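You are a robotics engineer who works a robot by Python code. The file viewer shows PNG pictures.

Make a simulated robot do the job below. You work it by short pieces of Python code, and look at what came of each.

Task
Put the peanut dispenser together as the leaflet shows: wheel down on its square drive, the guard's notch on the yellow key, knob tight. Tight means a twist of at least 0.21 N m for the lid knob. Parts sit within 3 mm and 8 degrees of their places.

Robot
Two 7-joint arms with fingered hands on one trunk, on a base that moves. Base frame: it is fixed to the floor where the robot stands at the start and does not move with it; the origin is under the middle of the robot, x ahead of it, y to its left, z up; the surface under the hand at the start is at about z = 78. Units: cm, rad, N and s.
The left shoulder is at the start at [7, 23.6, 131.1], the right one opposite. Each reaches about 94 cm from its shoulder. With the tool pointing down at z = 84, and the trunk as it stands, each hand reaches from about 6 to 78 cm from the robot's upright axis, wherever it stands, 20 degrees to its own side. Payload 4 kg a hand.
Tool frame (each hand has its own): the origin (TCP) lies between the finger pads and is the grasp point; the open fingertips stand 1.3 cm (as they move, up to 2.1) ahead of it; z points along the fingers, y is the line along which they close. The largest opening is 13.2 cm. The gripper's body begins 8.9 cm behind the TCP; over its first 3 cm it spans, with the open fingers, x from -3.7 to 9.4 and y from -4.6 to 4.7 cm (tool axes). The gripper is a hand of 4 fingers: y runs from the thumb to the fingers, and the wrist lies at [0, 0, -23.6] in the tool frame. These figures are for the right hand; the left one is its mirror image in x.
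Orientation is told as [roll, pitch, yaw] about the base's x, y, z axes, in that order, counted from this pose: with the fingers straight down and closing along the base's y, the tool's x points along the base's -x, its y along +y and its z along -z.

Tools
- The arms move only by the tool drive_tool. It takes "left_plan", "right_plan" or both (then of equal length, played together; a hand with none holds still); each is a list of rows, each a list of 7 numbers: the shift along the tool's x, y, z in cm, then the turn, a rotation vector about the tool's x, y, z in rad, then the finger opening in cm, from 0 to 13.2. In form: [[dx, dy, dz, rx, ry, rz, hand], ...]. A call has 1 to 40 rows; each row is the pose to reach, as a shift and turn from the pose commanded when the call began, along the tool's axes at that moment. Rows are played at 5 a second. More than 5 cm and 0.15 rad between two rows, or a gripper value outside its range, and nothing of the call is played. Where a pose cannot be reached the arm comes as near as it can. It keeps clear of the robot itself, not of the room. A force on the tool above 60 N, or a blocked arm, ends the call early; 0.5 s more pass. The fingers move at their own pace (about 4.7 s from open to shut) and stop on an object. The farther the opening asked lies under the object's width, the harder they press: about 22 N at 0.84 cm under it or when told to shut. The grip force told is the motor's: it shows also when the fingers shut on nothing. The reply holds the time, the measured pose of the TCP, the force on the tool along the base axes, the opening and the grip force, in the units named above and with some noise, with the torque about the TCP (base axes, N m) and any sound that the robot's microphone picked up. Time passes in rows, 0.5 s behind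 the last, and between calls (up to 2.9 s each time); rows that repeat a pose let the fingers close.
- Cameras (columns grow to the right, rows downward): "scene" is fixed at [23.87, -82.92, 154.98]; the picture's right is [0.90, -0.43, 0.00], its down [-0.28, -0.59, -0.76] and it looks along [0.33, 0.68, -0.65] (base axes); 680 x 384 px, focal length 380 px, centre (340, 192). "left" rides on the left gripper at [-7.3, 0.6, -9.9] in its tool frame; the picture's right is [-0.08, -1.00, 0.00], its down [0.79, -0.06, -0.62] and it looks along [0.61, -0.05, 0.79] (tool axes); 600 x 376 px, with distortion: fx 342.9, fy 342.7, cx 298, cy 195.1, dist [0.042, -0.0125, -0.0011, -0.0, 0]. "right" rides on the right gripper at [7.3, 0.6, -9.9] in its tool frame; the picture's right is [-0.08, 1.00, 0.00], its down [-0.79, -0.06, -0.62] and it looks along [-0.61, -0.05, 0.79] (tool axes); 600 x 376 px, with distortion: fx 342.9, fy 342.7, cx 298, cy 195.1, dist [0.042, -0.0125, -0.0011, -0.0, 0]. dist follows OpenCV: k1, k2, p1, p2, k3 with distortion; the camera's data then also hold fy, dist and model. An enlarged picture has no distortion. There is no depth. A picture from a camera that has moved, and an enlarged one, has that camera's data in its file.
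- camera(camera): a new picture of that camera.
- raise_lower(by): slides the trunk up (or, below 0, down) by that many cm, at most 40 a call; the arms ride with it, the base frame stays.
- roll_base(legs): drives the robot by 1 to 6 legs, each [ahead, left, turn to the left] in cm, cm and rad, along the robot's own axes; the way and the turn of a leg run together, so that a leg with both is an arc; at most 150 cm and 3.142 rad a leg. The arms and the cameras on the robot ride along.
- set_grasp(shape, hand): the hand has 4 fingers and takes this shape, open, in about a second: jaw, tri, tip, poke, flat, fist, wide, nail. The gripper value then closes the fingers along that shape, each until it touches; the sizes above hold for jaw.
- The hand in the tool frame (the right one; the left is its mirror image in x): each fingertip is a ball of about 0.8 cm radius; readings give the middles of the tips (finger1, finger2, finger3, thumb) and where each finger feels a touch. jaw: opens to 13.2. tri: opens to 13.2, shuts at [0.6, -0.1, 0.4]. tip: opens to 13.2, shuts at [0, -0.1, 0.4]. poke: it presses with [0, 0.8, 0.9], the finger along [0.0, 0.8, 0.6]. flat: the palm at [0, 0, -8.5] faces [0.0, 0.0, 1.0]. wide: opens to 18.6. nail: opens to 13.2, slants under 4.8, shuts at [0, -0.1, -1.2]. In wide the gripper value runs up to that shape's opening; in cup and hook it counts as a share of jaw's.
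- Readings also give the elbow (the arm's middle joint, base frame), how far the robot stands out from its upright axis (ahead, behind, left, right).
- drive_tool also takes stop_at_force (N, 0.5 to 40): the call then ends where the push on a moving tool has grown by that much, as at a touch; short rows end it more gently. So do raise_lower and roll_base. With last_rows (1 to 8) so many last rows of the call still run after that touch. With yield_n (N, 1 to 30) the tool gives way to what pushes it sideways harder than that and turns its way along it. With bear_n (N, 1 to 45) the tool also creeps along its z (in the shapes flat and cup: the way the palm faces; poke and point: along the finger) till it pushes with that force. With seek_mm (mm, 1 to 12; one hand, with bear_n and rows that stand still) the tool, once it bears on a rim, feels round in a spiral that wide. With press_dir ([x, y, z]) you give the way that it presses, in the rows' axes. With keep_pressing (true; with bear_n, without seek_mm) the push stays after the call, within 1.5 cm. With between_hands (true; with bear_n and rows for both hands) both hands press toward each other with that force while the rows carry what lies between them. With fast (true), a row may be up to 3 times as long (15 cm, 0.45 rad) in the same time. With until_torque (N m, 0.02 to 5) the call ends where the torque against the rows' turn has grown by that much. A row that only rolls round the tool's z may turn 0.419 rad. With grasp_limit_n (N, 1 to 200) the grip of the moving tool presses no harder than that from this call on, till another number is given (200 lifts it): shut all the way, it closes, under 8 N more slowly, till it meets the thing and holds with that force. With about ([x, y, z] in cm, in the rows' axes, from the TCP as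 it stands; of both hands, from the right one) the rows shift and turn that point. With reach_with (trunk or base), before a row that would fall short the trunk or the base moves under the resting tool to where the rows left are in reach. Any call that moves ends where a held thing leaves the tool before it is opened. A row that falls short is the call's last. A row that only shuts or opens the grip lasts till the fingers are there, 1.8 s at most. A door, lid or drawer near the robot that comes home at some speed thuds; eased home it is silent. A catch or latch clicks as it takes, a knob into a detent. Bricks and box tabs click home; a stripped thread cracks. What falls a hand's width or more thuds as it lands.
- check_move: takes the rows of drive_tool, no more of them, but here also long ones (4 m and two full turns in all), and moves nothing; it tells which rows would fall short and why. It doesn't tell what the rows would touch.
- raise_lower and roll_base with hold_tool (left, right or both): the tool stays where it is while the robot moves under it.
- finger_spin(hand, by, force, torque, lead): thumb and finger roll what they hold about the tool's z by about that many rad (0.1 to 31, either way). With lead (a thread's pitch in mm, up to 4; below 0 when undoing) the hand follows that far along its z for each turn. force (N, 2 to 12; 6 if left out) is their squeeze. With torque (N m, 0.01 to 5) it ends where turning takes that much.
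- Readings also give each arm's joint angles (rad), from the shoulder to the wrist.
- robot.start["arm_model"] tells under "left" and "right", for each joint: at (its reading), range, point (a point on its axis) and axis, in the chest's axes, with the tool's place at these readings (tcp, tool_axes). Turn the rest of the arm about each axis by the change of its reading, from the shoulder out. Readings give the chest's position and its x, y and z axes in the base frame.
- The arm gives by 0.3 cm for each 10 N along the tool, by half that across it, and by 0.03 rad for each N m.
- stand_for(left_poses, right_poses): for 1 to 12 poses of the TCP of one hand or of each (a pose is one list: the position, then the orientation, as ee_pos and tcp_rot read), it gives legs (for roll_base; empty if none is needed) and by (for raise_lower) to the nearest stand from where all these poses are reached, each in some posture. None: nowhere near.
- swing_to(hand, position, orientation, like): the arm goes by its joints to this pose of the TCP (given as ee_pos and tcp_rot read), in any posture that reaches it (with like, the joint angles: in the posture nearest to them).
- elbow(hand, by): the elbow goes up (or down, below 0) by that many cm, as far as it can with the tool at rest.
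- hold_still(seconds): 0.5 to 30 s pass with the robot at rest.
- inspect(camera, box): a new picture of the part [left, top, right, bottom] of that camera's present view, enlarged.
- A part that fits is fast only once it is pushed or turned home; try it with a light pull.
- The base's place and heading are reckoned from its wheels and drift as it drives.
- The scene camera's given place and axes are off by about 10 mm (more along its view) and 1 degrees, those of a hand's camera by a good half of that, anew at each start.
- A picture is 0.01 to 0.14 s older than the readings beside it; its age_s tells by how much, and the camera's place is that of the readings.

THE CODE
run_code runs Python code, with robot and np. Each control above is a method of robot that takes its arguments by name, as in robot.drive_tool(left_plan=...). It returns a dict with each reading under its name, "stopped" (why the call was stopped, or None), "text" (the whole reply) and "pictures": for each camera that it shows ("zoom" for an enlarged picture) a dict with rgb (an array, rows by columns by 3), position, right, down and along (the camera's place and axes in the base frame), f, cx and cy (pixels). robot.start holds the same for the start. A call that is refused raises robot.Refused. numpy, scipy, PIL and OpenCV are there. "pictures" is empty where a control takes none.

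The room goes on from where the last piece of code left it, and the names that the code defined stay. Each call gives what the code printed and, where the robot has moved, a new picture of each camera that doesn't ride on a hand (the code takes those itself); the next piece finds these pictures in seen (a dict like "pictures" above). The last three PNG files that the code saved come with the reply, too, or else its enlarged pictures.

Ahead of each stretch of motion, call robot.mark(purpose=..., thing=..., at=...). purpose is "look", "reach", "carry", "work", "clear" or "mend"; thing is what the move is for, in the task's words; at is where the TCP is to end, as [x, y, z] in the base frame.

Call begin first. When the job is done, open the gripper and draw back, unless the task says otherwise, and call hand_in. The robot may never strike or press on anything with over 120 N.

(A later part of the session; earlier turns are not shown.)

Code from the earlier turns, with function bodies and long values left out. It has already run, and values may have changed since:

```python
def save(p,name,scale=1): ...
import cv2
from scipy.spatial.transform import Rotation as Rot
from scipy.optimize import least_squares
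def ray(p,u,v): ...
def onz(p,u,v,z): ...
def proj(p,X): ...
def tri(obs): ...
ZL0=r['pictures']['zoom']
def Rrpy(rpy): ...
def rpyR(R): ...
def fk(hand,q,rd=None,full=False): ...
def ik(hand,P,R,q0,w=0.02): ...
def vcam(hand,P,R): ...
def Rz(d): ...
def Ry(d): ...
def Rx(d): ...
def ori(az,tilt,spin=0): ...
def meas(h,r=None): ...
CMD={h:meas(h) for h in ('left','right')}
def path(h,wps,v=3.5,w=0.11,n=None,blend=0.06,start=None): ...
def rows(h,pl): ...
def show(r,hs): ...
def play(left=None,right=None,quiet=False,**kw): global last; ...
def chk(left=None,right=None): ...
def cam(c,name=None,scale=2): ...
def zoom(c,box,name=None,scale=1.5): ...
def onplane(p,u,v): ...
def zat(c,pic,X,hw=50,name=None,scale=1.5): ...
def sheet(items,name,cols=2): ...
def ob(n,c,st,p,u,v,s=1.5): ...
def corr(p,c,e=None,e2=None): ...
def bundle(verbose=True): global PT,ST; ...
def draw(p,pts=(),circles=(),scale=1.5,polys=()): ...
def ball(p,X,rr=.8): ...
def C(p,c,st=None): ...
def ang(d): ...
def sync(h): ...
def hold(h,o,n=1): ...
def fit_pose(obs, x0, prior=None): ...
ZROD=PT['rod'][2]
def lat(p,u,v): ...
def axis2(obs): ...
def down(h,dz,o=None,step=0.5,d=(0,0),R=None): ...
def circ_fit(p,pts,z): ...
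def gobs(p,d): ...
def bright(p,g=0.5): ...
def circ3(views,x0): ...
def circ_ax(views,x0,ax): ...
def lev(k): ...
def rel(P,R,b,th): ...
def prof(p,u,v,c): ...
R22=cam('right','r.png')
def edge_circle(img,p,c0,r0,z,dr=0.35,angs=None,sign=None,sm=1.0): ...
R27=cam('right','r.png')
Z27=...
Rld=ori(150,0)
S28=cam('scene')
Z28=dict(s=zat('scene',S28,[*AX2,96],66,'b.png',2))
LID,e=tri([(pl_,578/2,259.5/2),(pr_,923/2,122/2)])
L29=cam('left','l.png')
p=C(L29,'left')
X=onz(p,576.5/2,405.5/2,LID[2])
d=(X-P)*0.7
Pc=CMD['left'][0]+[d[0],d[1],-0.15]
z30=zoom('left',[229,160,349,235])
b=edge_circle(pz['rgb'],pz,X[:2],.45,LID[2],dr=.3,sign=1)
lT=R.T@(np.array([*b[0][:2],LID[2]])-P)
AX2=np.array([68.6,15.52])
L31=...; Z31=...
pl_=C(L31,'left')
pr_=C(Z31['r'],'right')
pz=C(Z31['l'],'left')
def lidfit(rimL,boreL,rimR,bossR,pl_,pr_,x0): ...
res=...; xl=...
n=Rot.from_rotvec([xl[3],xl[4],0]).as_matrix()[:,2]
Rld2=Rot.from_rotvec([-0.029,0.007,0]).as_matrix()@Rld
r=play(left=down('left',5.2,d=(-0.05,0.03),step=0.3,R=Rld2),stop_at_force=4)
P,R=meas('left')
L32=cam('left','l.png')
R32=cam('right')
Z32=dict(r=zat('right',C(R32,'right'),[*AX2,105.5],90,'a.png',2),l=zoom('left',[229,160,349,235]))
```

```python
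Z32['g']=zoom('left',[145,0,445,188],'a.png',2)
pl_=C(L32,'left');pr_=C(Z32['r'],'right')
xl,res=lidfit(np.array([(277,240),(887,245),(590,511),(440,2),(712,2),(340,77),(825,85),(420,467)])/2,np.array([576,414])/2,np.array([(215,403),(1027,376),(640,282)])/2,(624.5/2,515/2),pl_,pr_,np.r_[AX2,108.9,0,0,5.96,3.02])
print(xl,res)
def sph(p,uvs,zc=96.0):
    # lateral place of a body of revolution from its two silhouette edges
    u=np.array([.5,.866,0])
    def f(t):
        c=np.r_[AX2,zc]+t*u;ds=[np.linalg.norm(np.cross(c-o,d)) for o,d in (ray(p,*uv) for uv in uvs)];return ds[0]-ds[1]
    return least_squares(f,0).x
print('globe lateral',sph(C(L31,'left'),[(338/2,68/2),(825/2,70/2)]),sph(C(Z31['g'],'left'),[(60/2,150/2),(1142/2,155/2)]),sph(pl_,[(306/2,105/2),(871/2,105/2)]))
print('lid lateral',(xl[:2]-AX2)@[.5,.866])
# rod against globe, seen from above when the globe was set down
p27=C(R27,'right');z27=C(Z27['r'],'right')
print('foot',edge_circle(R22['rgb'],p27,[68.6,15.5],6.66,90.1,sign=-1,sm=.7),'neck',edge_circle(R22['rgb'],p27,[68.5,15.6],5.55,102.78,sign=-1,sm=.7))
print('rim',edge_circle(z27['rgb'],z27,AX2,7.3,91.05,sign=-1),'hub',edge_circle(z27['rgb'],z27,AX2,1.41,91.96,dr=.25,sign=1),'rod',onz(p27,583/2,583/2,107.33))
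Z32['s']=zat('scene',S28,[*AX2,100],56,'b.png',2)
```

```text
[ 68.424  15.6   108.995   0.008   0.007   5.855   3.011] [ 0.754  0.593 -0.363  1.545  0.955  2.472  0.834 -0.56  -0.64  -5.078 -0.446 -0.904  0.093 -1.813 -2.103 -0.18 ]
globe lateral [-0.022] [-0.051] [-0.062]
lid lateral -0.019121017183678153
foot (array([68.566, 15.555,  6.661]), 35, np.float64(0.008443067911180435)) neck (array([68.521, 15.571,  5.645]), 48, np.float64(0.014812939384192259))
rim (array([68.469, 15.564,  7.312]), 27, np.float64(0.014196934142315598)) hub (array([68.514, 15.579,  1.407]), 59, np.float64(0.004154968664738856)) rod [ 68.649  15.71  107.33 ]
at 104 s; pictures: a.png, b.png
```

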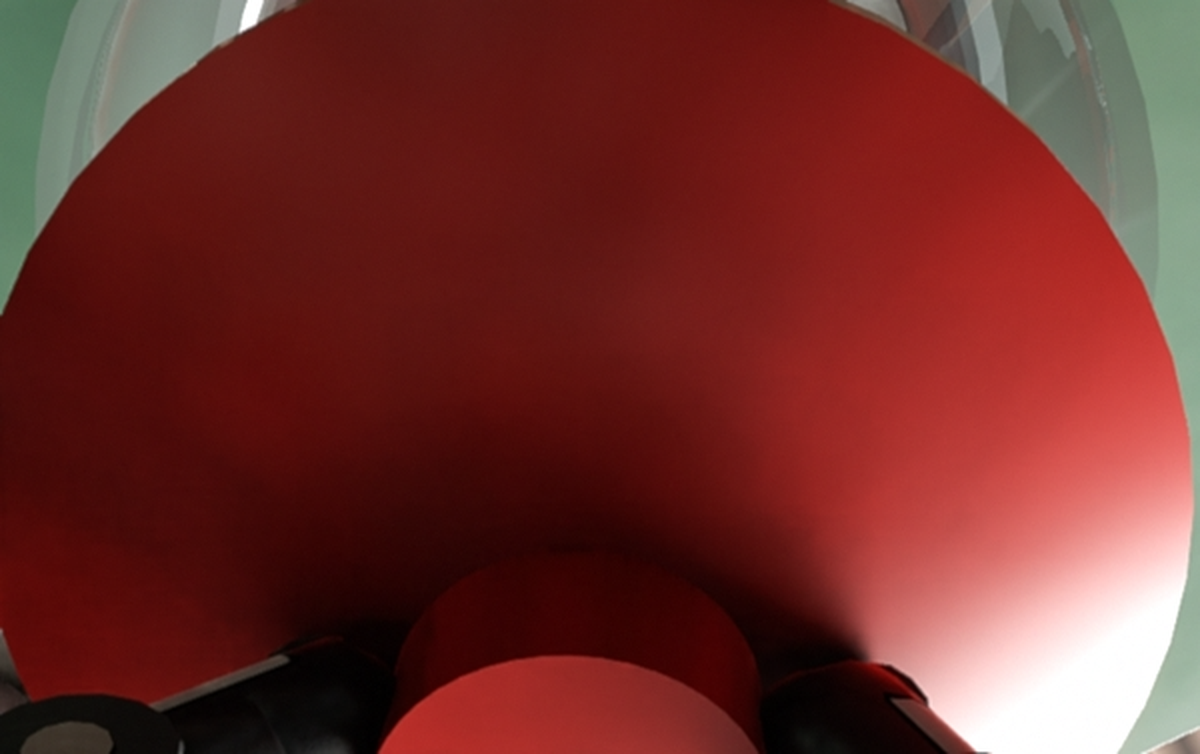

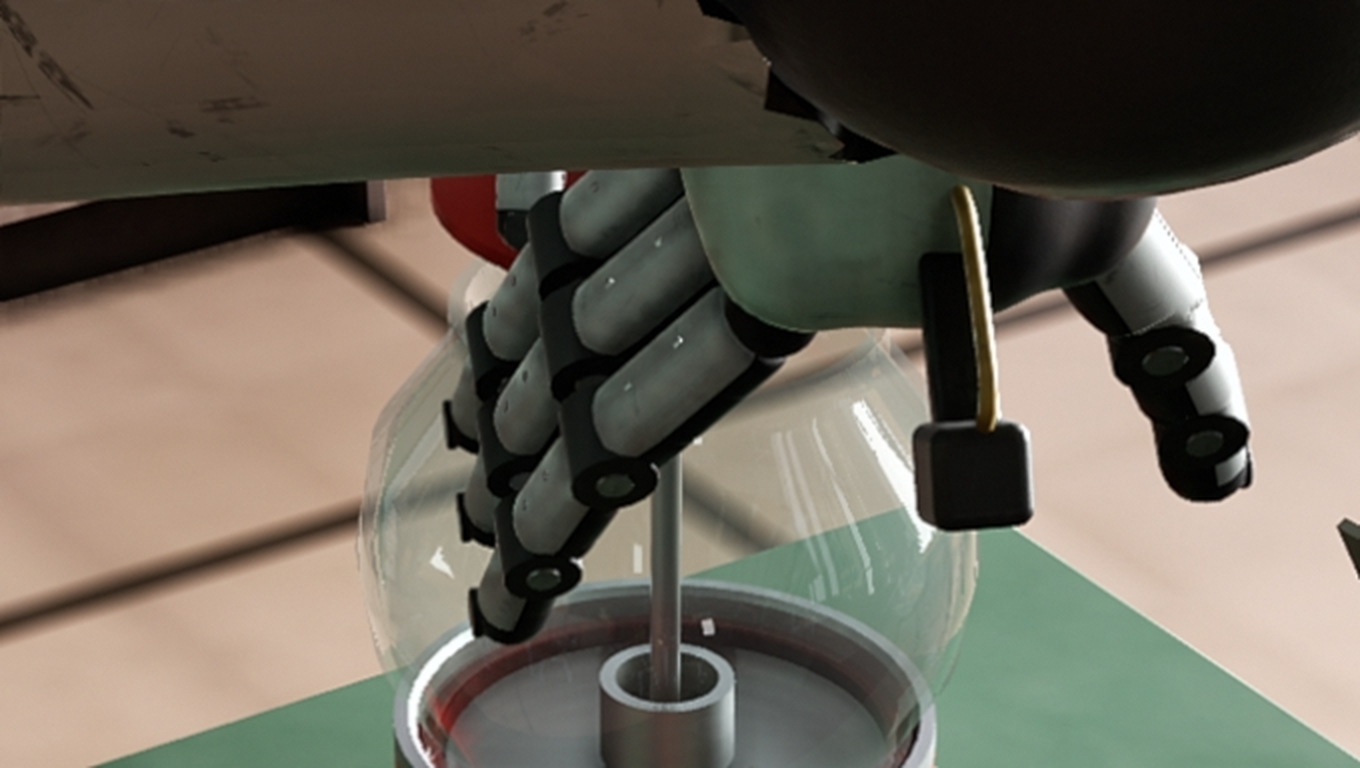

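```python
r=play(left=hold('left',2.4,3),bear_n=5,seek_mm=2.5)
print(r['text'][-700:])
P,R=meas('left');print('lid by readings',P+R@lT,AX2)
L33=cam('left','l.png');R33=cam('right');Z33=dict(r=zat('right',C(R33,'right'),[*AX2,104],90,'a.png',2),l=zoom('left',[229,160,349,260]))
```

```text
t 109.0 stopped: stopped in row 3 (left hand): it sank and bears again, or is held from two sides; the commanded pose is now the measured one
left pos [68.38, 15.43, 105.79] cmd [ 68.38  15.43 105.79] rot [0.021, 0.007, 2.618] F [0.6, 0.2, 0.1] T [0.02, 0.01, 0.07] open 2.99 grip 15.1 q [1.998, 0.063, -2.087, 1.367, -1.154, 0.525, 0.571]
{'left_mean force': [0.02, -0.13, -0.11], 'left_touch': [None, [-0.07, 1.74, 0.51], None, [-0.01, -1.55, 0.25]], 'right_mean force': [-0.02, 0.09, -0.01], "left joints allow a turn about the tool's z of": [3.84, -2.443], 'the left tool went since the first touch': [-0.08, -0.12, -2.82], 'stopped in row 3 (left hand)': 'it sank and bears again, or is held from two sides; the commanded pose is now the measured one'}
tips: [[2.28, 7.35, 0.43], [-0.04, 7.4, 0.55], [-2.34, 7.41, 0.62], [-0.03, -7.63, 0.43]]
right_joint angles: [2.211, 1.115, -2.133, 2.224, -0.927, 0.22, 0.065]
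right_elbow: [44.75, -44.74, 140.57]
left joints allow a turn about the tool's z of: [3.84, -2.443]
the left tool went since the first touch: [-0.08, -0.12, -2.82]
trunk travel left (down, up): [-79.2, 14.8]
robot x, y, heading: [11.01, 3.0, 0.215]
stands out: [63.5, 28.8, 30.7, 61.5]
chest position: [12.15, 2.67, 131.21]
chest axes: [[0.9776, 0.2105, -0.0037], [-0.2105, 0.9776, 0.0014], [0.0039, -0.0006, 1.0]]
stopped in row 3 (left hand): it sank and bears again, or is held from two sides; the commanded pose is now the measured one
lid by readings [ 68.423  15.548 106.039] [68.6  15.52]
at 109 s; pictures: scene, l.png, a.png
```

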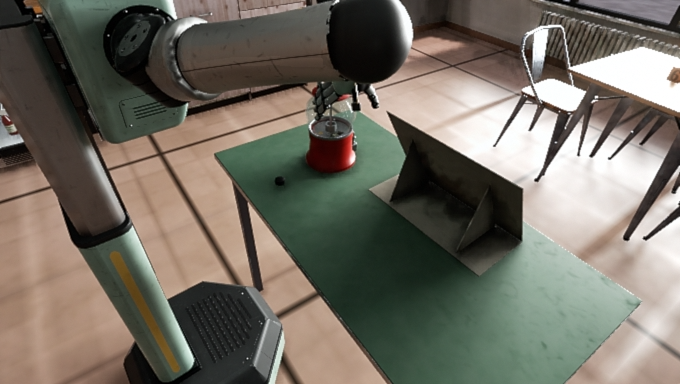

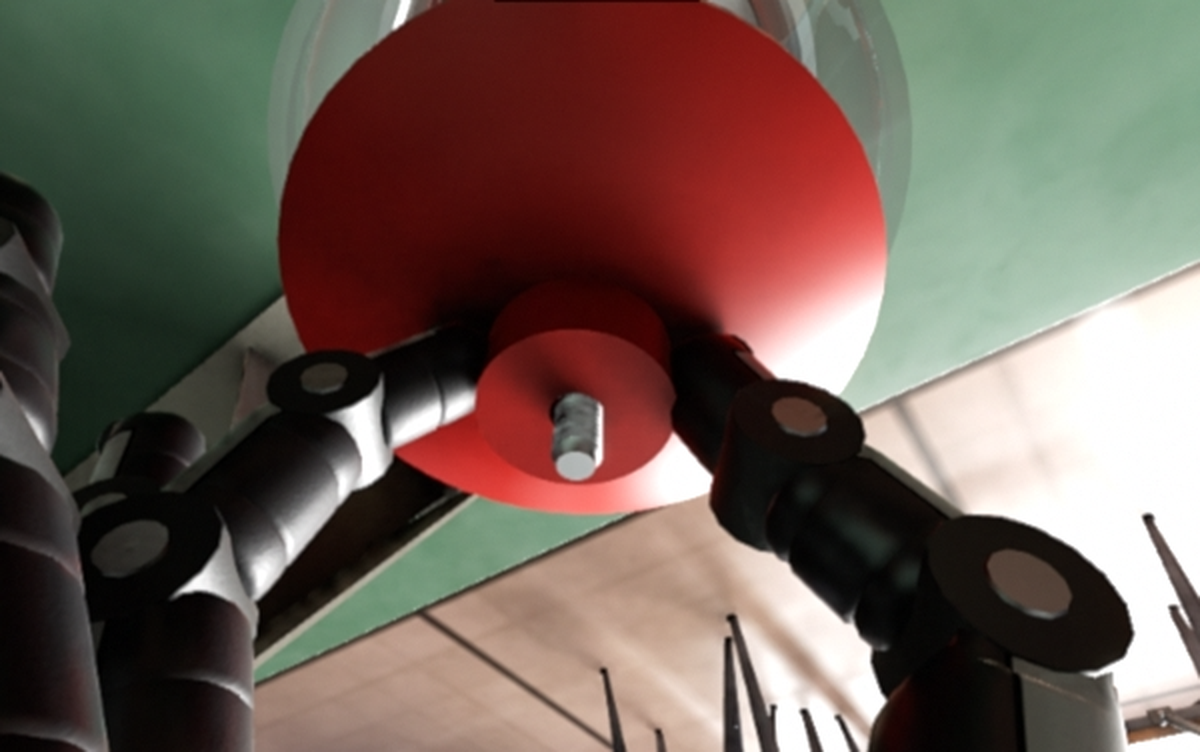

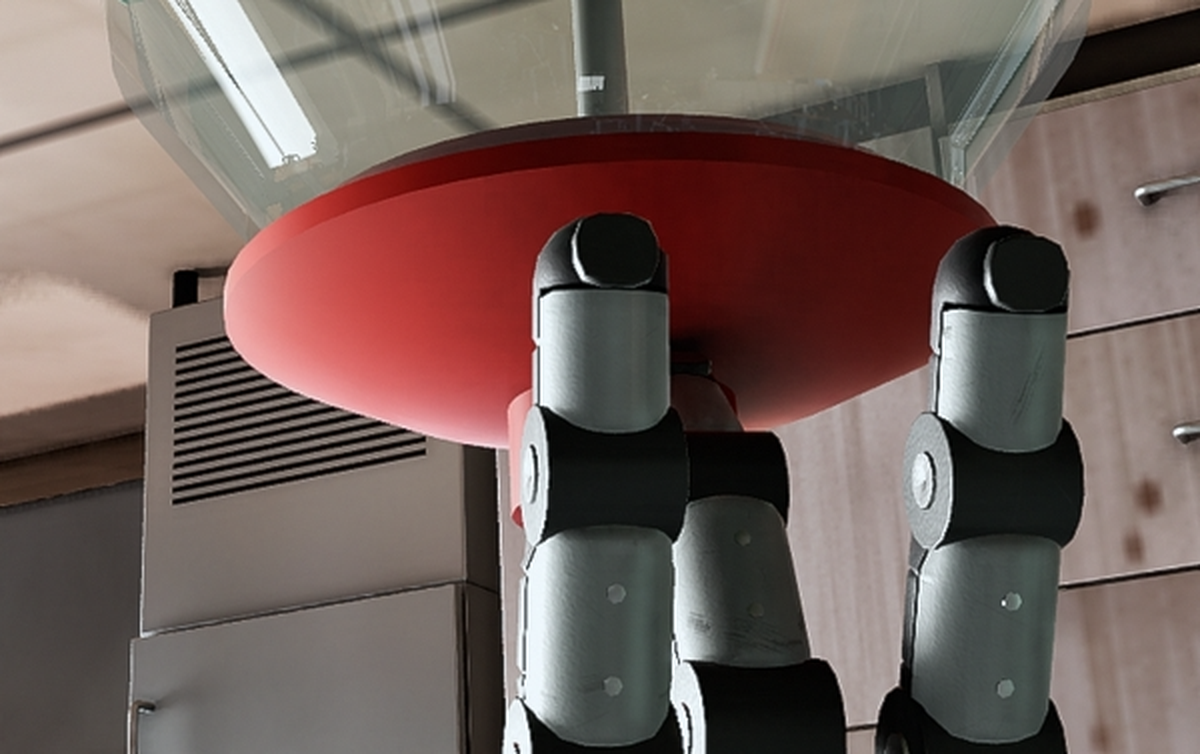

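```python
p33=C(L33,'left');print('rod tip by left cam',onz(p33,575/2,465/2,107.33),'boss',circ_fit(p33,np.array([(475,410),(676,410),(576,329),(576,484)])/2,106.1))
pk=C(Z28['k'],'left');vs=[(87,160),(87,228),(148,298),(238,340),(148,121),(247,128),(344,179)]
for z in (79.5,79.7,79.9):
    c_,rr,e=circ_fit(pk,vs,z);print(z,c_,rr,e,[round(ang(onz(pk,u,v,z)[:2]-c_)%36,1) for u,v in vs])
print('bottom',[onz(pk,u,v,77.97) for u,v in ((218,48),(312,55),(400,105))])
p0=C(ZL0,'left','L0');vs0=np.array([(822,202),(818,170),(773,266),(737,266),(712,245),(807,243)])/1.5
c0,rr,e=circ_fit(p0,vs0,79.7);print(c0,rr,e,[round(ang(onz(p0,u,v,79.7)[:2]-c0)%36,1) for u,v in vs0])
def handpts(h,P,R,o=3):
    s=-1 if h=='left' else 1
    pts=[(2.3,10.2,-1,1),(-2.3,10.2,-1,1),(2.3,7,-5.5,1.2),(-2.3,7,-5.5,1.2),(0,-o/2-1,.4,1),(0,o/2+1,.4,1),(0,-o/2-3.5,-4,1.3),(0,0,-12,5),(s*8,.6,-10.5,2.2),(-s*5,0,-12,2.5),(0,0,-23,5.5)]
    if h=='right': pts[:2]=[(2.3,7.4,.5,1),(-2.3,7.4,.5,1)]
    return [(P+R@np.array(p[:3]),p[3]) for p in pts]
def clearance(pl):
    Rr=handpts('right',*CMD['right'],13.2);m1=m2=99
    for P,R,o in pl:
        for X,rr in handpts('left',P,R,o):
            m1=min(m1,min(np.linalg.norm(X-Y)-rr-r2 for Y,r2 in Rr))
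            rad=np.linalg.norm(X[:2]-AX2)
            if np.linalg.norm(P[:2]-AX2)>1.0:
                for r0,zt in ((8.4,99.5),(6,103.5),(1.8,107.4)):
                    m2=min(m2,np.hypot(max(rad-r0,0),max(X[2]-zt,0))-rr)
    return round(m1,1),round(m2,1)
```

```text
rod tip by left cam [ 68.471  15.54  107.33 ] boss (array([68.467, 15.493]), np.float64(1.6801436674728056), np.float64(0.007014324284200013))
79.5 [48.093  9.047] 1.6401795483978885 0.017268949413735024 [np.float64(23.0), np.float64(22.9), np.float64(23.4), np.float64(22.9), np.float64(22.9), np.float64(22.7), np.float64(22.2)]
79.7 [48.024  9.263] 1.6201302137107498 0.017057856094749857 [np.float64(23.0), np.float64(22.9), np.float64(23.4), np.float64(22.9), np.float64(22.9), np.float64(22.7), np.float64(22.2)]
79.9 [47.954  9.479] 1.6000808790217196 0.01684676277374919 [np.float64(23.0), np.float64(22.9), np.float64(23.4), np.float64(22.9), np.float64(22.9), np.float64(22.7), np.float64(22.2)]
bottom [array([46.523,  9.32 , 77.97 ]), array([47.049, 10.199, 77.97 ]), array([47.988, 10.583, 77.97 ])]
[47.856  9.557] 1.6141344758597909 0.04392581201504453 [np.float64(29.4), np.float64(25.0), np.float64(23.1), np.float64(22.3), np.float64(22.7), np.float64(24.8)]
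at 109 s; pictures: none, as the robot has not moved
```

```python
P0,R0c=CMD['left'];Plid_end=P0.copy()
Rk=ori(166.9,0);Pk=np.array([47.98,9.4,79.58])
robot.mark(purpose='clear',thing='lid',at=list(P0+[0,0,5]))
r=play(left=[(P0,R0c,3.8),(P0+[0,0,.2],R0c,5.0)],quiet=True)
pl=path('left',[(P0+[-.5,0,4.5],Rld,5.2),([56,15.5,110],Rld,5.2),([49,12.5,101],ori(155,0),5.2),(Pk+[0,0,4.5],Rk,5.2)],v=3.5,blend=0.05)
print(clearance(pl));chk(left=pl)
robot.mark(purpose='reach',thing='knob',at=list(Pk))
r=play(left=pl)
L34=cam('left','l.png');R34=cam('right');Z34=dict(r=zat('right',C(R34,'right'),[*AX2,104],90,'a.png',2),l=zat('left',C(L34,'left'),Pk,60))
save(bright(Z34['l']),'b.png',1.5)
```

```text
(np.float64(5.4), np.float64(1.5))
every row is in reach
left fingertips at the last pose, as now bent (base frame): [[43.5, -0.1, 85.2], [47.3, 6.1, 83.5], [48.1, -0.8, 84.9], [48.8, 12.7, 83.7]]
t 114.5 stopped: None
left pos [48.07, 9.31, 83.98] cmd [47.98  9.4  84.08] rot [-0.001, 0.004, 2.911] F [0.1, 0.0, 0.5] T [0.03, 0.0, 0.0] open 5.18 grip 0.1 q [1.613, 0.035, -2.143, 1.888, -1.011, -0.138, 1.361]
{"left joints allow a turn about the tool's z of": [4.538, -1.745]}
at 114 s; pictures: scene, l.png, a.png, b.png
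```

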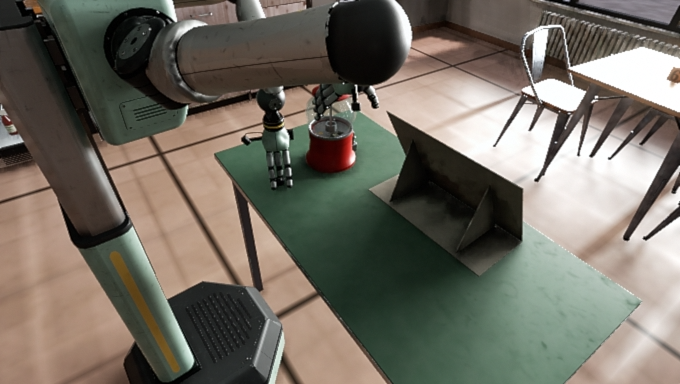

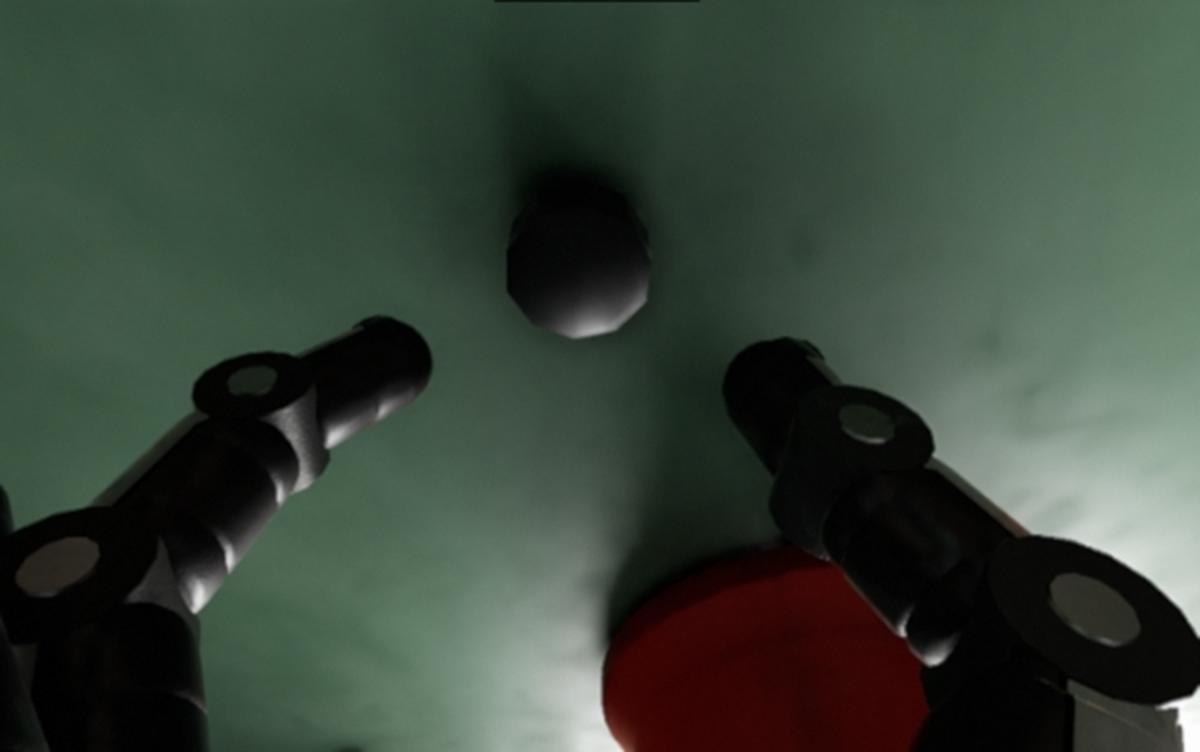

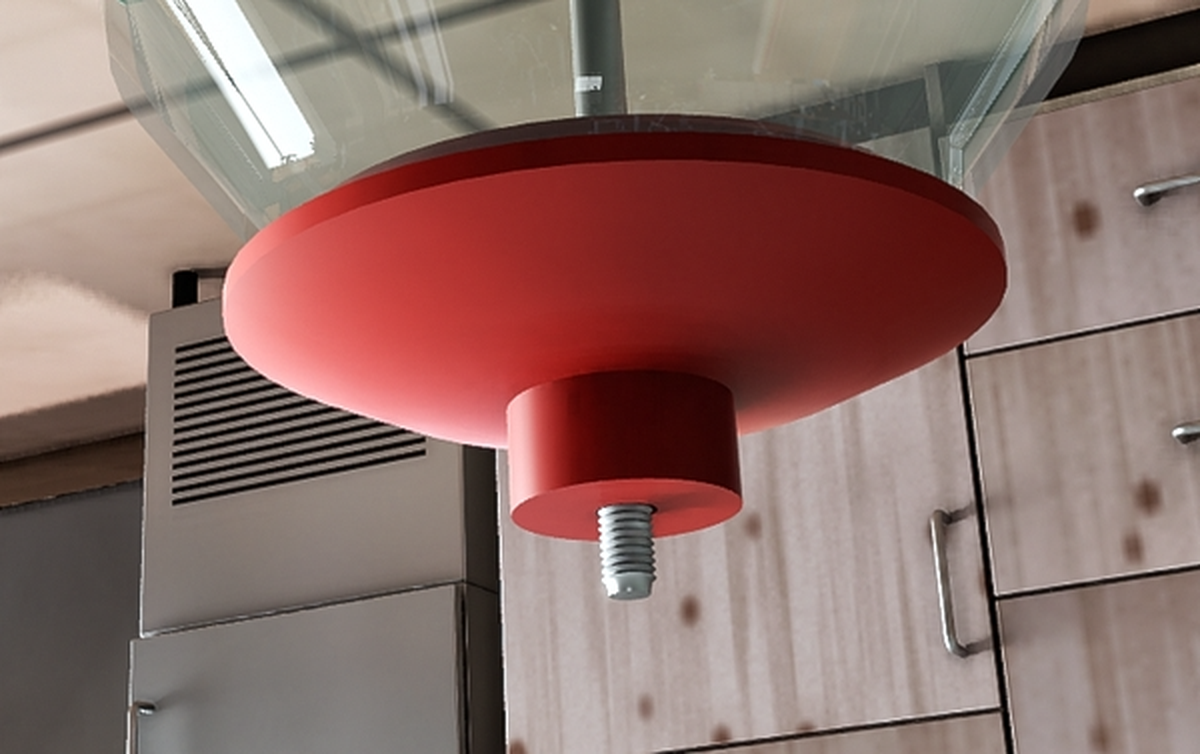

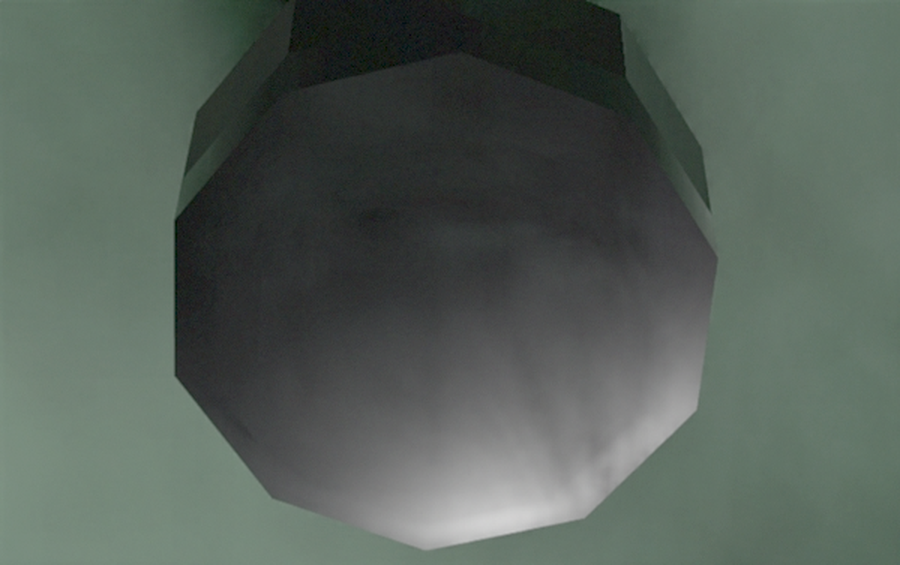

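```python
pz=C(Z34['l'],'left');vk=np.array([(175,220),(175,376),(272,498),(427,550),(585,518),(697,409),(718,259),(461,53),(287,91)])/1.5
print(circ3([(pz,vk),(pk,vs)],[48,9.4,79.8,1.6]))
for z in (79.7,79.8,79.9): print(circ_fit(pz,vk,z))
kc=circ_fit(pz,vk,79.8)[0]
sync('left');Pk=np.array([*kc,79.58])
r=play(left=path('left',[(Pk,Rk,4.4)],v=1.5))
L35=cam('left','l.png');z35=zoom('left',[219,145,359,245]);save(bright(z35),'b.png',1.5)
P,R=meas('left');print(R.T@(np.r_[kc,79.8]-P))
```

```text
(array([48.065,  9.365, 79.786,  1.637]), np.float64(0.08019503576329567))
(array([48.145,  9.345]), np.float64(1.6426514907961105), np.float64(0.00271412663313364))
(array([48.09 ,  9.356]), np.float64(1.630367472173747), np.float64(0.0026938299474090766))
(array([48.035,  9.367]), np.float64(1.6180834535531172), np.float64(0.002673533260061367))
t 116.2 stopped: None
left pos [48.02, 9.52, 79.58] cmd [48.09   9.356 79.58 ] rot [-0.003, 0.007, 2.911] F [0.1, -0.1, 0.3] T [-0.01, 0.04, 0.01] open 4.45 grip 0.2 q [1.522, 0.017, -2.197, 1.798, -0.963, -0.19, 1.299]
{"left joints allow a turn about the tool's z of": [4.538, -1.92]}
[ 0.107  0.143 -0.22 ]
at 116 s; pictures: scene, l.png, b.png
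```

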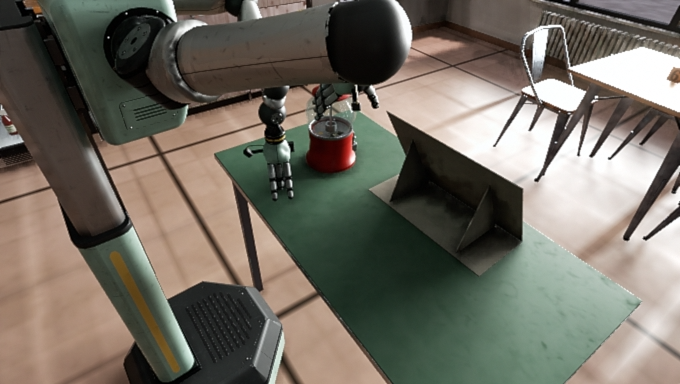

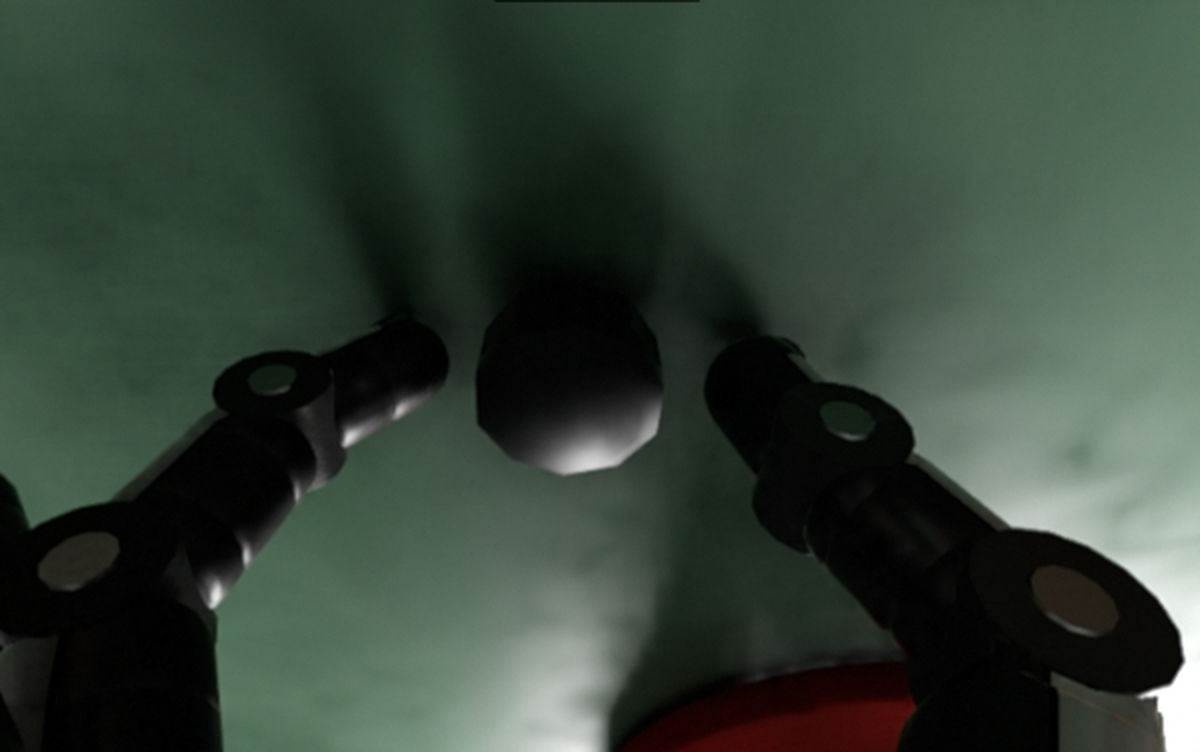

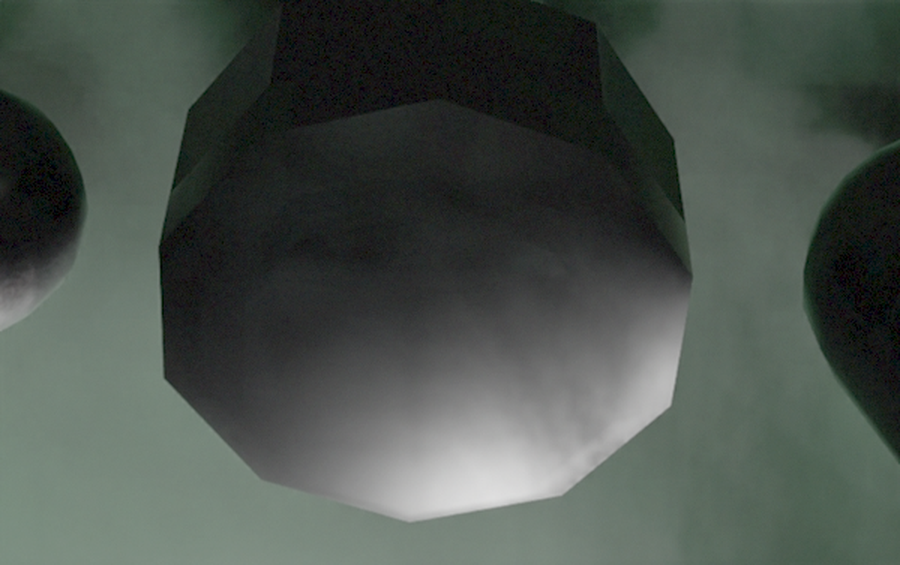

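```python
vk35=np.array([(159,247),(164,378),(262,480),(412,522),(562,495),(672,405),(693,278),(441,98)])/1.5
c35=circ_fit(C(z35,'left'),vk35,79.8);P,R=meas('left');print(c35,R.T@(np.r_[c35[0],79.8]-P))
sync('left');d=(c35[0]-P[:2])*0.7;Pc=CMD['left'][0]+[d[0],d[1],0]
r=play(left=[(Pc,Rk,3.4),(Pc,Rk,1.9)],grasp_limit_n=22)
L36=cam('left','l.png');z36=zoom('left',[219,135,359,245]);save(bright(z36),'b.png',1.5);print(r['left_fingertips'])
```

```text
(array([48.08 ,  9.415]), np.float64(1.6430251259589839), np.float64(0.006232997462386702)) [ 0.084  0.088 -0.22 ]
t 117.7 stopped: None
left pos [48.09, 9.36, 79.59] cmd [48.062  9.446 79.58 ] rot [-0.002, 0.005, 2.91] F [0.4, -0.2, -0.2] T [0.0, -0.03, -0.02] open 2.98 grip 9.5 q [1.52, 0.016, -2.197, 1.794, -0.965, -0.188, 1.297]
{'left_touch': [None, [-0.26, 1.52, 0.41], None, [-0.24, -1.6, 0.17]], "left joints allow a turn about the tool's z of": [4.538, -1.92]}
[[-2.25, 8.66, -0.07], [0.07, 1.88, 0.45], [2.32, 8.84, -0.15], [0.03, -2.36, 0.28]]
at 118 s; pictures: scene, l.png, b.png
```

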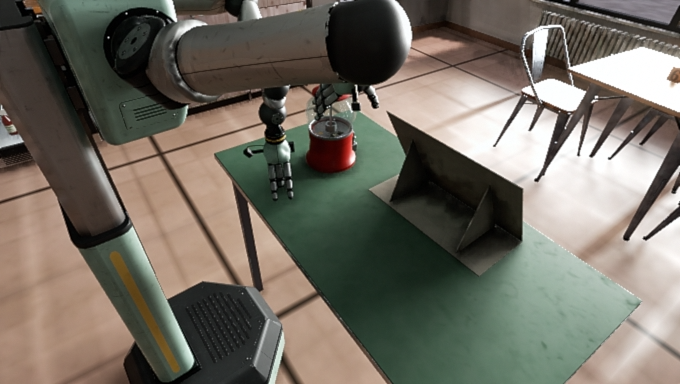

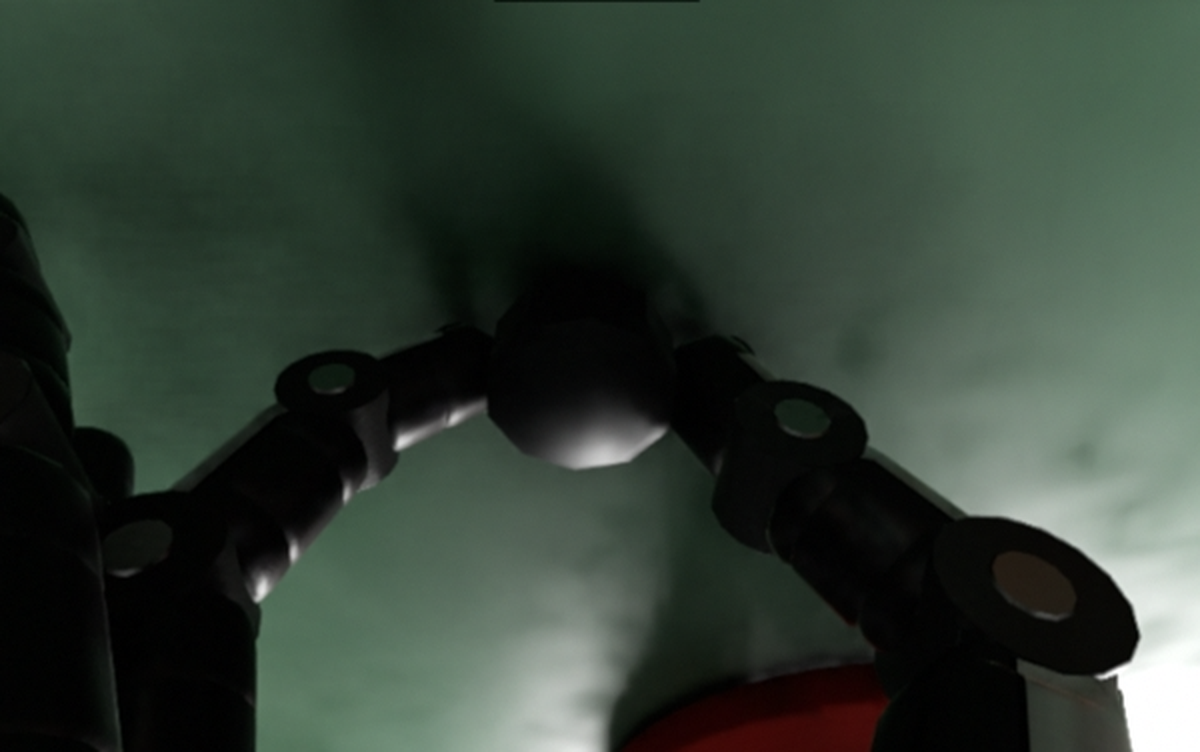

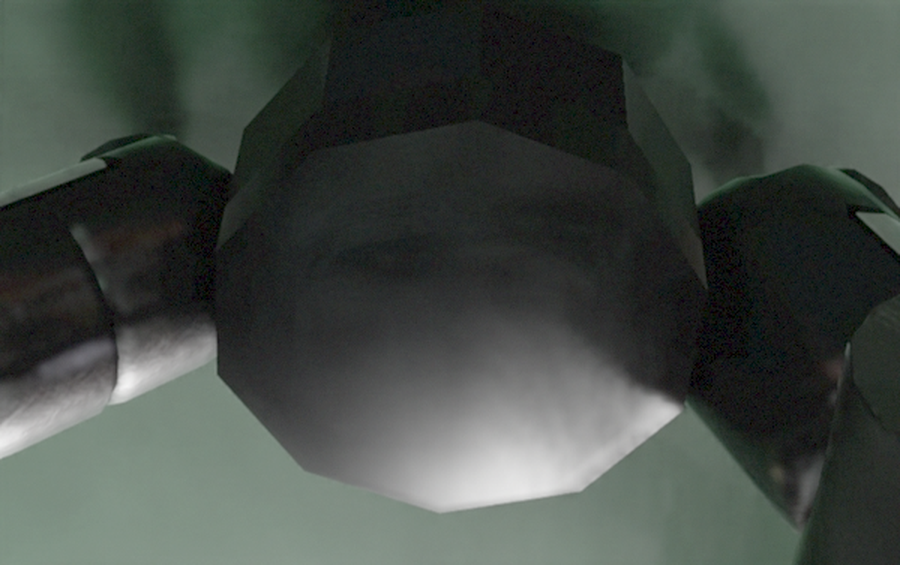

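```python
vk36=np.array([(218,249),(217,373),(303,470),(440,514),(580,491),(684,410),(708,290),(478,120)])/1.5
c36=circ_fit(C(z36,'left'),vk36,79.8);P,R=meas('left');kT=R.T@(np.r_[c36[0],77.97]-P);print(c36,kT)
AX3=np.array([68.44,15.53]);Rn=ori(275,0);Pn=np.array([*AX3,ZROD+0.7])-Rn@kT
robot.mark(purpose='carry',thing='knob',at=[*AX3,108.3])
sync('left');P0=CMD['left'][0]
pl=path('left',[(P0+[0,1,8],Rk,None),([49.5,15,100],ori(182,0),None),([55,18,110],ori(215,0),None),([63,17,112],ori(252,0),None),(Pn,Rn,None)],v=3.2,w=0.12,blend=0.05)
print(len(pl),clearance(pl),clearance(pl[:-5]));chk(left=pl)
print([(np.round(np.linalg.norm(P[:2]-AX3),1),np.round(P[2],1)) for P,R,o in pl[-7:]])
if min(clearance(pl[:-5]))>2:
    r=play(left=pl)
    P,R=meas('left');print('knob by readings',P+R@kT,AX3)
    L37=cam('left','l.png');R37=cam('right');Z37=dict(r=zat('right',C(R37,'right'),[*AX2,108],55,'a.png',2),l=zoom('left',[199,100,379,245]));save(bright(Z37['l'],.6),'b.png',2)
```

```text
(array([48.08 ,  9.565]), np.float64(1.654065044589515), np.float64(0.011723607538709935)) [-0.065 -0.194  1.62 ]
23 (np.float64(7.1), np.float64(1.4)) (np.float64(7.1), np.float64(3.5))
every row is in reach
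left fingertips at the last pose, as now bent (base frame): [[77.5, 14.1, 109.7], [70.6, 15.8, 109.3], [77.1, 18.7, 109.8], [66.3, 15.5, 109.4]]
[(np.float64(7.6), np.float64(111.5)), (np.float64(6.1), np.float64(111.6)), (np.float64(4.5), np.float64(111.4)), (np.float64(2.8), np.float64(110.8)), (np.float64(1.2), np.float64(110.2)), (np.float64(0.2), np.float64(109.8)), (np.float64(0.2), np.float64(109.7))]
t 122.7 stopped: None
left pos [68.53, 15.66, 109.56] cmd [ 68.628  15.612 109.677] rot [0.005, 0.0, -1.48] F [0.0, -0.1, 0.9] T [0.03, -0.04, -0.01] open 2.83 grip 9.4 q [2.025, 0.065, -2.004, 1.323, -1.288, 0.525, 2.686]
{'left_touch': [None, [-0.15, 1.46, 0.41], None, [-0.21, -1.59, 0.33]], "left joints allow a turn about the tool's z of": [6.109, -0.349]}
knob by readings [ 68.351  15.578 107.939] [68.44 15.53]
at 123 s; pictures: scene, l.png, a.png, b.png
```

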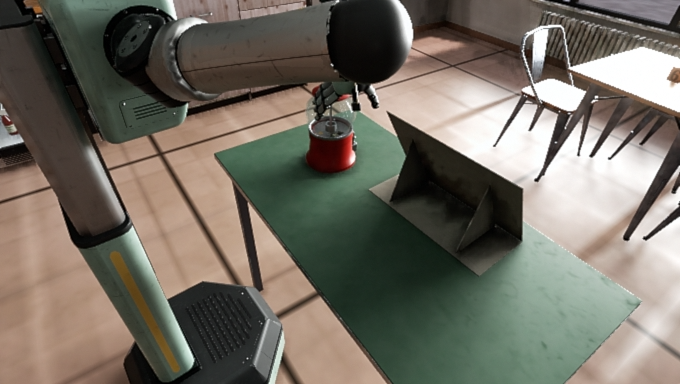

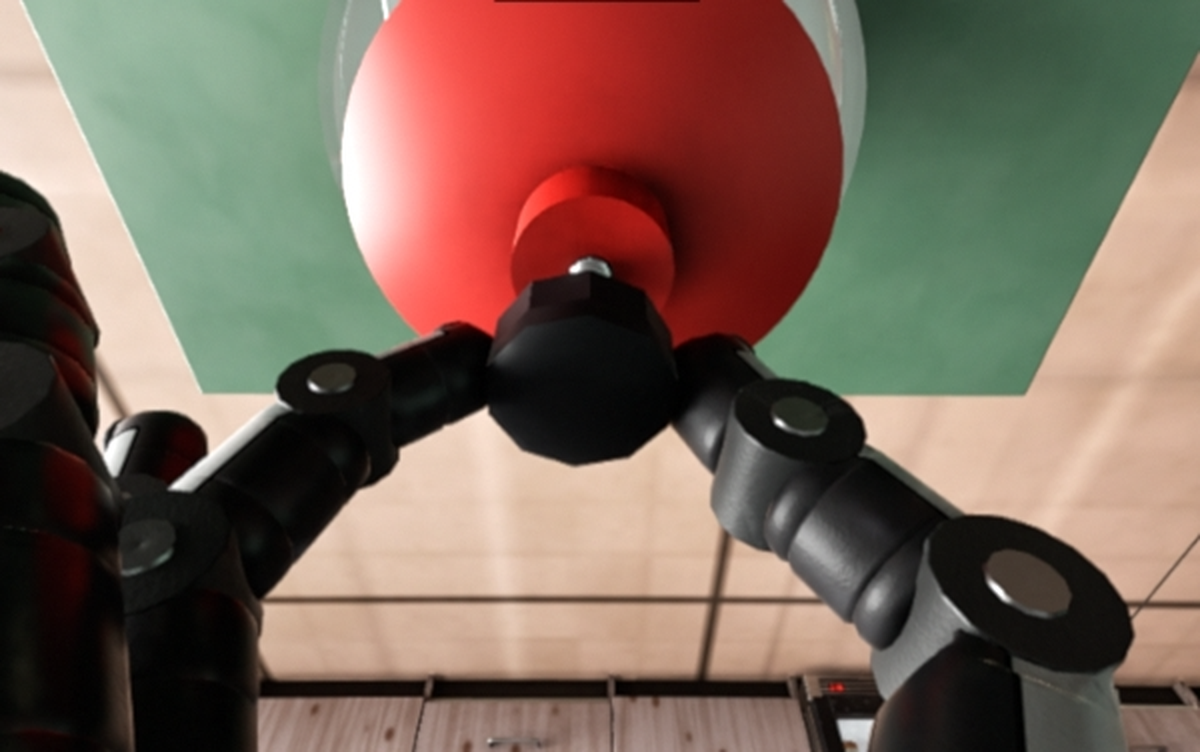

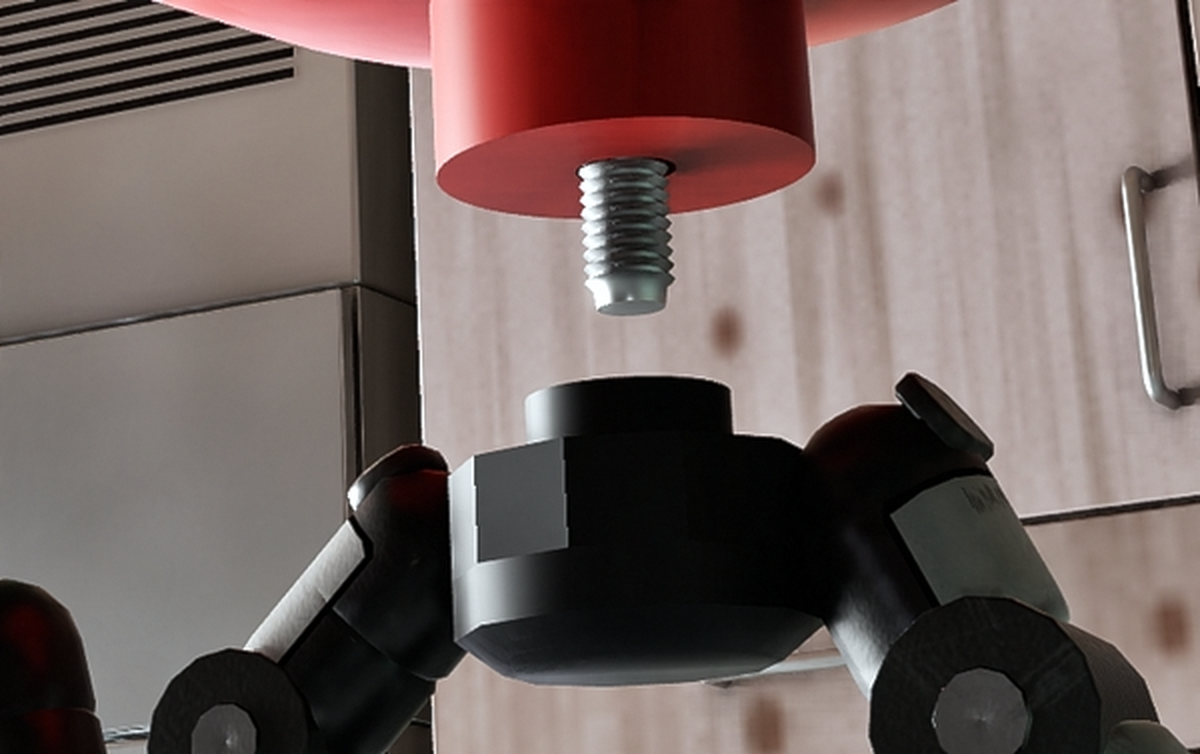

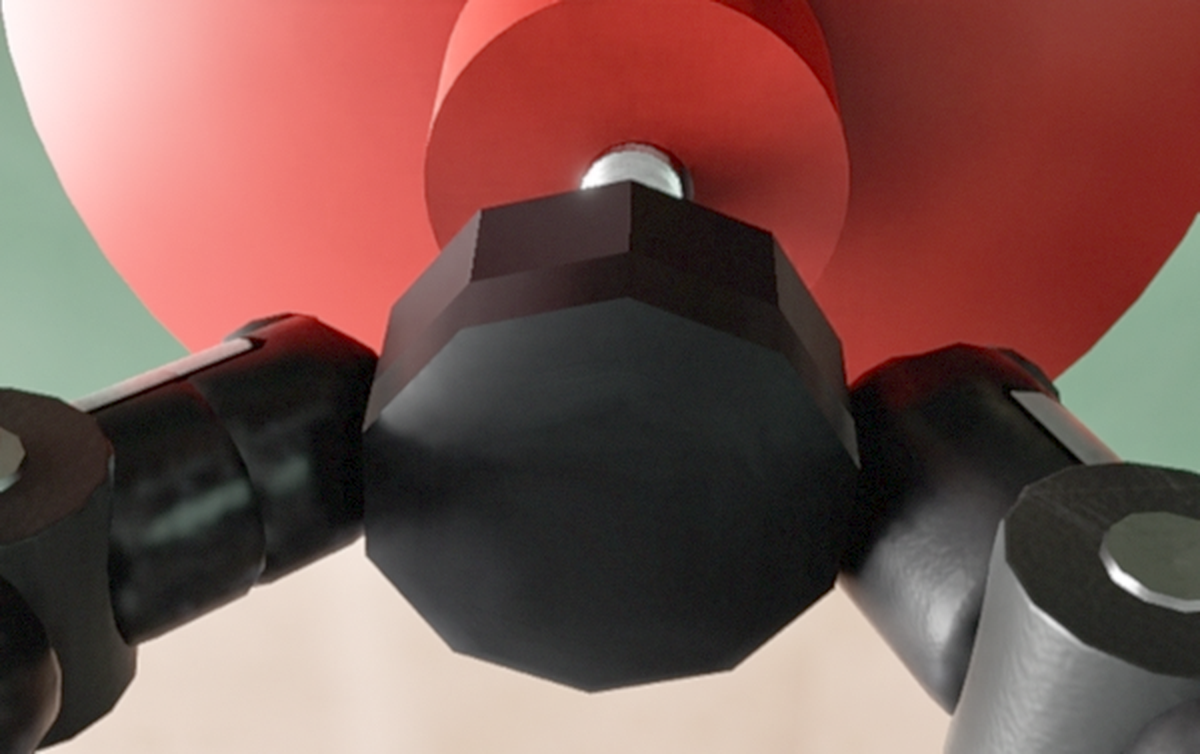

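```python
pz=C(Z37['l'],'left');pr_=C(Z37['r'],'right');pl_=C(L37,'left')
def kfit(p,tops,lows,x0,Rk_=1.64,low=None):
    # tops/lows: dict index->(u,v); index 0 = vertex nearest the camera, counting to picture right
    def f(x):
        Rm_=Rot.from_rotvec([x[3],x[4],0]).as_matrix()@Rz(x[5]);r=[]
        rl,hl=low if low is not None else x[6:8]
        for d,(rr,h) in ((tops,(Rk_,0)),(lows,(rl,hl))):
            for i,uv in d.items(): r+=list(proj(p,x[:3]+Rm_@np.array([rr*np.cos(np.radians(-36*i)),rr*np.sin(np.radians(-36*i)),-h]))[0]-uv)
        return np.array(r)
    s=least_squares(f,x0);return s.x,np.abs(s.fun).max()
A=np.array
print('table',kfit(C(z35,'left'),{0:A((441,98))/1.5,2:A((693,278))/1.5,3:A((672,405))/1.5,4:A((562,495))/1.5,5:A((412,522))/1.5,6:A((262,480))/1.5,7:A((164,378))/1.5,8:A((159,247))/1.5},{1:A((597,22))/1.5,2:A((674,139))/1.5,8:A((188,109))/1.5},[48,9.4,79.8,0,0,167,1.65,1.3]))
xk,e=kfit(pz,{0:A((624,296))/2,1:A((783,354))/2,2:A((861,467))/2,3:A((836,585))/2,4:A((733,670))/2,5:A((591,693))/2,6:A((453,651))/2,7:A((366,554))/2,8:A((363,431))/2,9:A((462,328))/2},{0:A((631,179))/2,1:A((772,233))/2,2:A((843,337))/2,8:A((393,305))/2,9:A((481,210))/2},[*AX3,109.8,0,0,275,1.65,1.3]);print(xk,e)
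for z in (106.05,106.15): print('boss',circ_fit(pz,A([(424,180),(851,180),(545,10),(740,12)])/2,z),circ_fit(pl_,A([(341,165),(844,165),(395,2),(785,2),(410,328),(762,338)])/2,z-3.02))
b,e=tri([(pz,637/2,195/2),(pr_,626.5/2,168/2)]);print('boss tri',b,e)
print('knob tri',tri([(pz,*proj(pz,xk[:3])[0]),(pr_,641/2,630/2)]))
for uv in ((631,308),(628.5,400),(641,630)): nn,dd=lat(pr_,uv[0]/2,uv[1]/2);print(nn,dd-nn@AX3)
```

```text
table (array([ 48.073,   9.419,  79.809,  -0.003,  -0.002, 166.599,   1.642,   1.446]), np.float64(1.0535046182658903))
[ 68.723  15.622 109.951  -0.015   0.009 274.78    1.628   1.434] 1.4608005534081485
boss (array([68.577, 15.429]), np.float64(1.7232818961489114), np.float64(0.009772041206293824)) (array([68.63 , 15.406]), np.float64(5.960279283613119), np.float64(0.026558007273849604))
boss (array([68.585, 15.375]), np.float64(1.7098917606192519), np.float64(0.009696111112004857)) (array([68.636, 15.362]), np.float64(5.922769156166509), np.float64(0.026390868421688474))
boss tri [ 68.428  15.508 106.058] [0.17, 0.17]
knob tri (array([ 68.575,  15.625, 110.073]), [0.17, 0.17])
[-0.962  0.272] 0.13566223302071734
[-0.962  0.274] 0.06640226642282698
[-0.962  0.274] 0.05953079857281551
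at 123 s; pictures: none, as the robot has not moved
```

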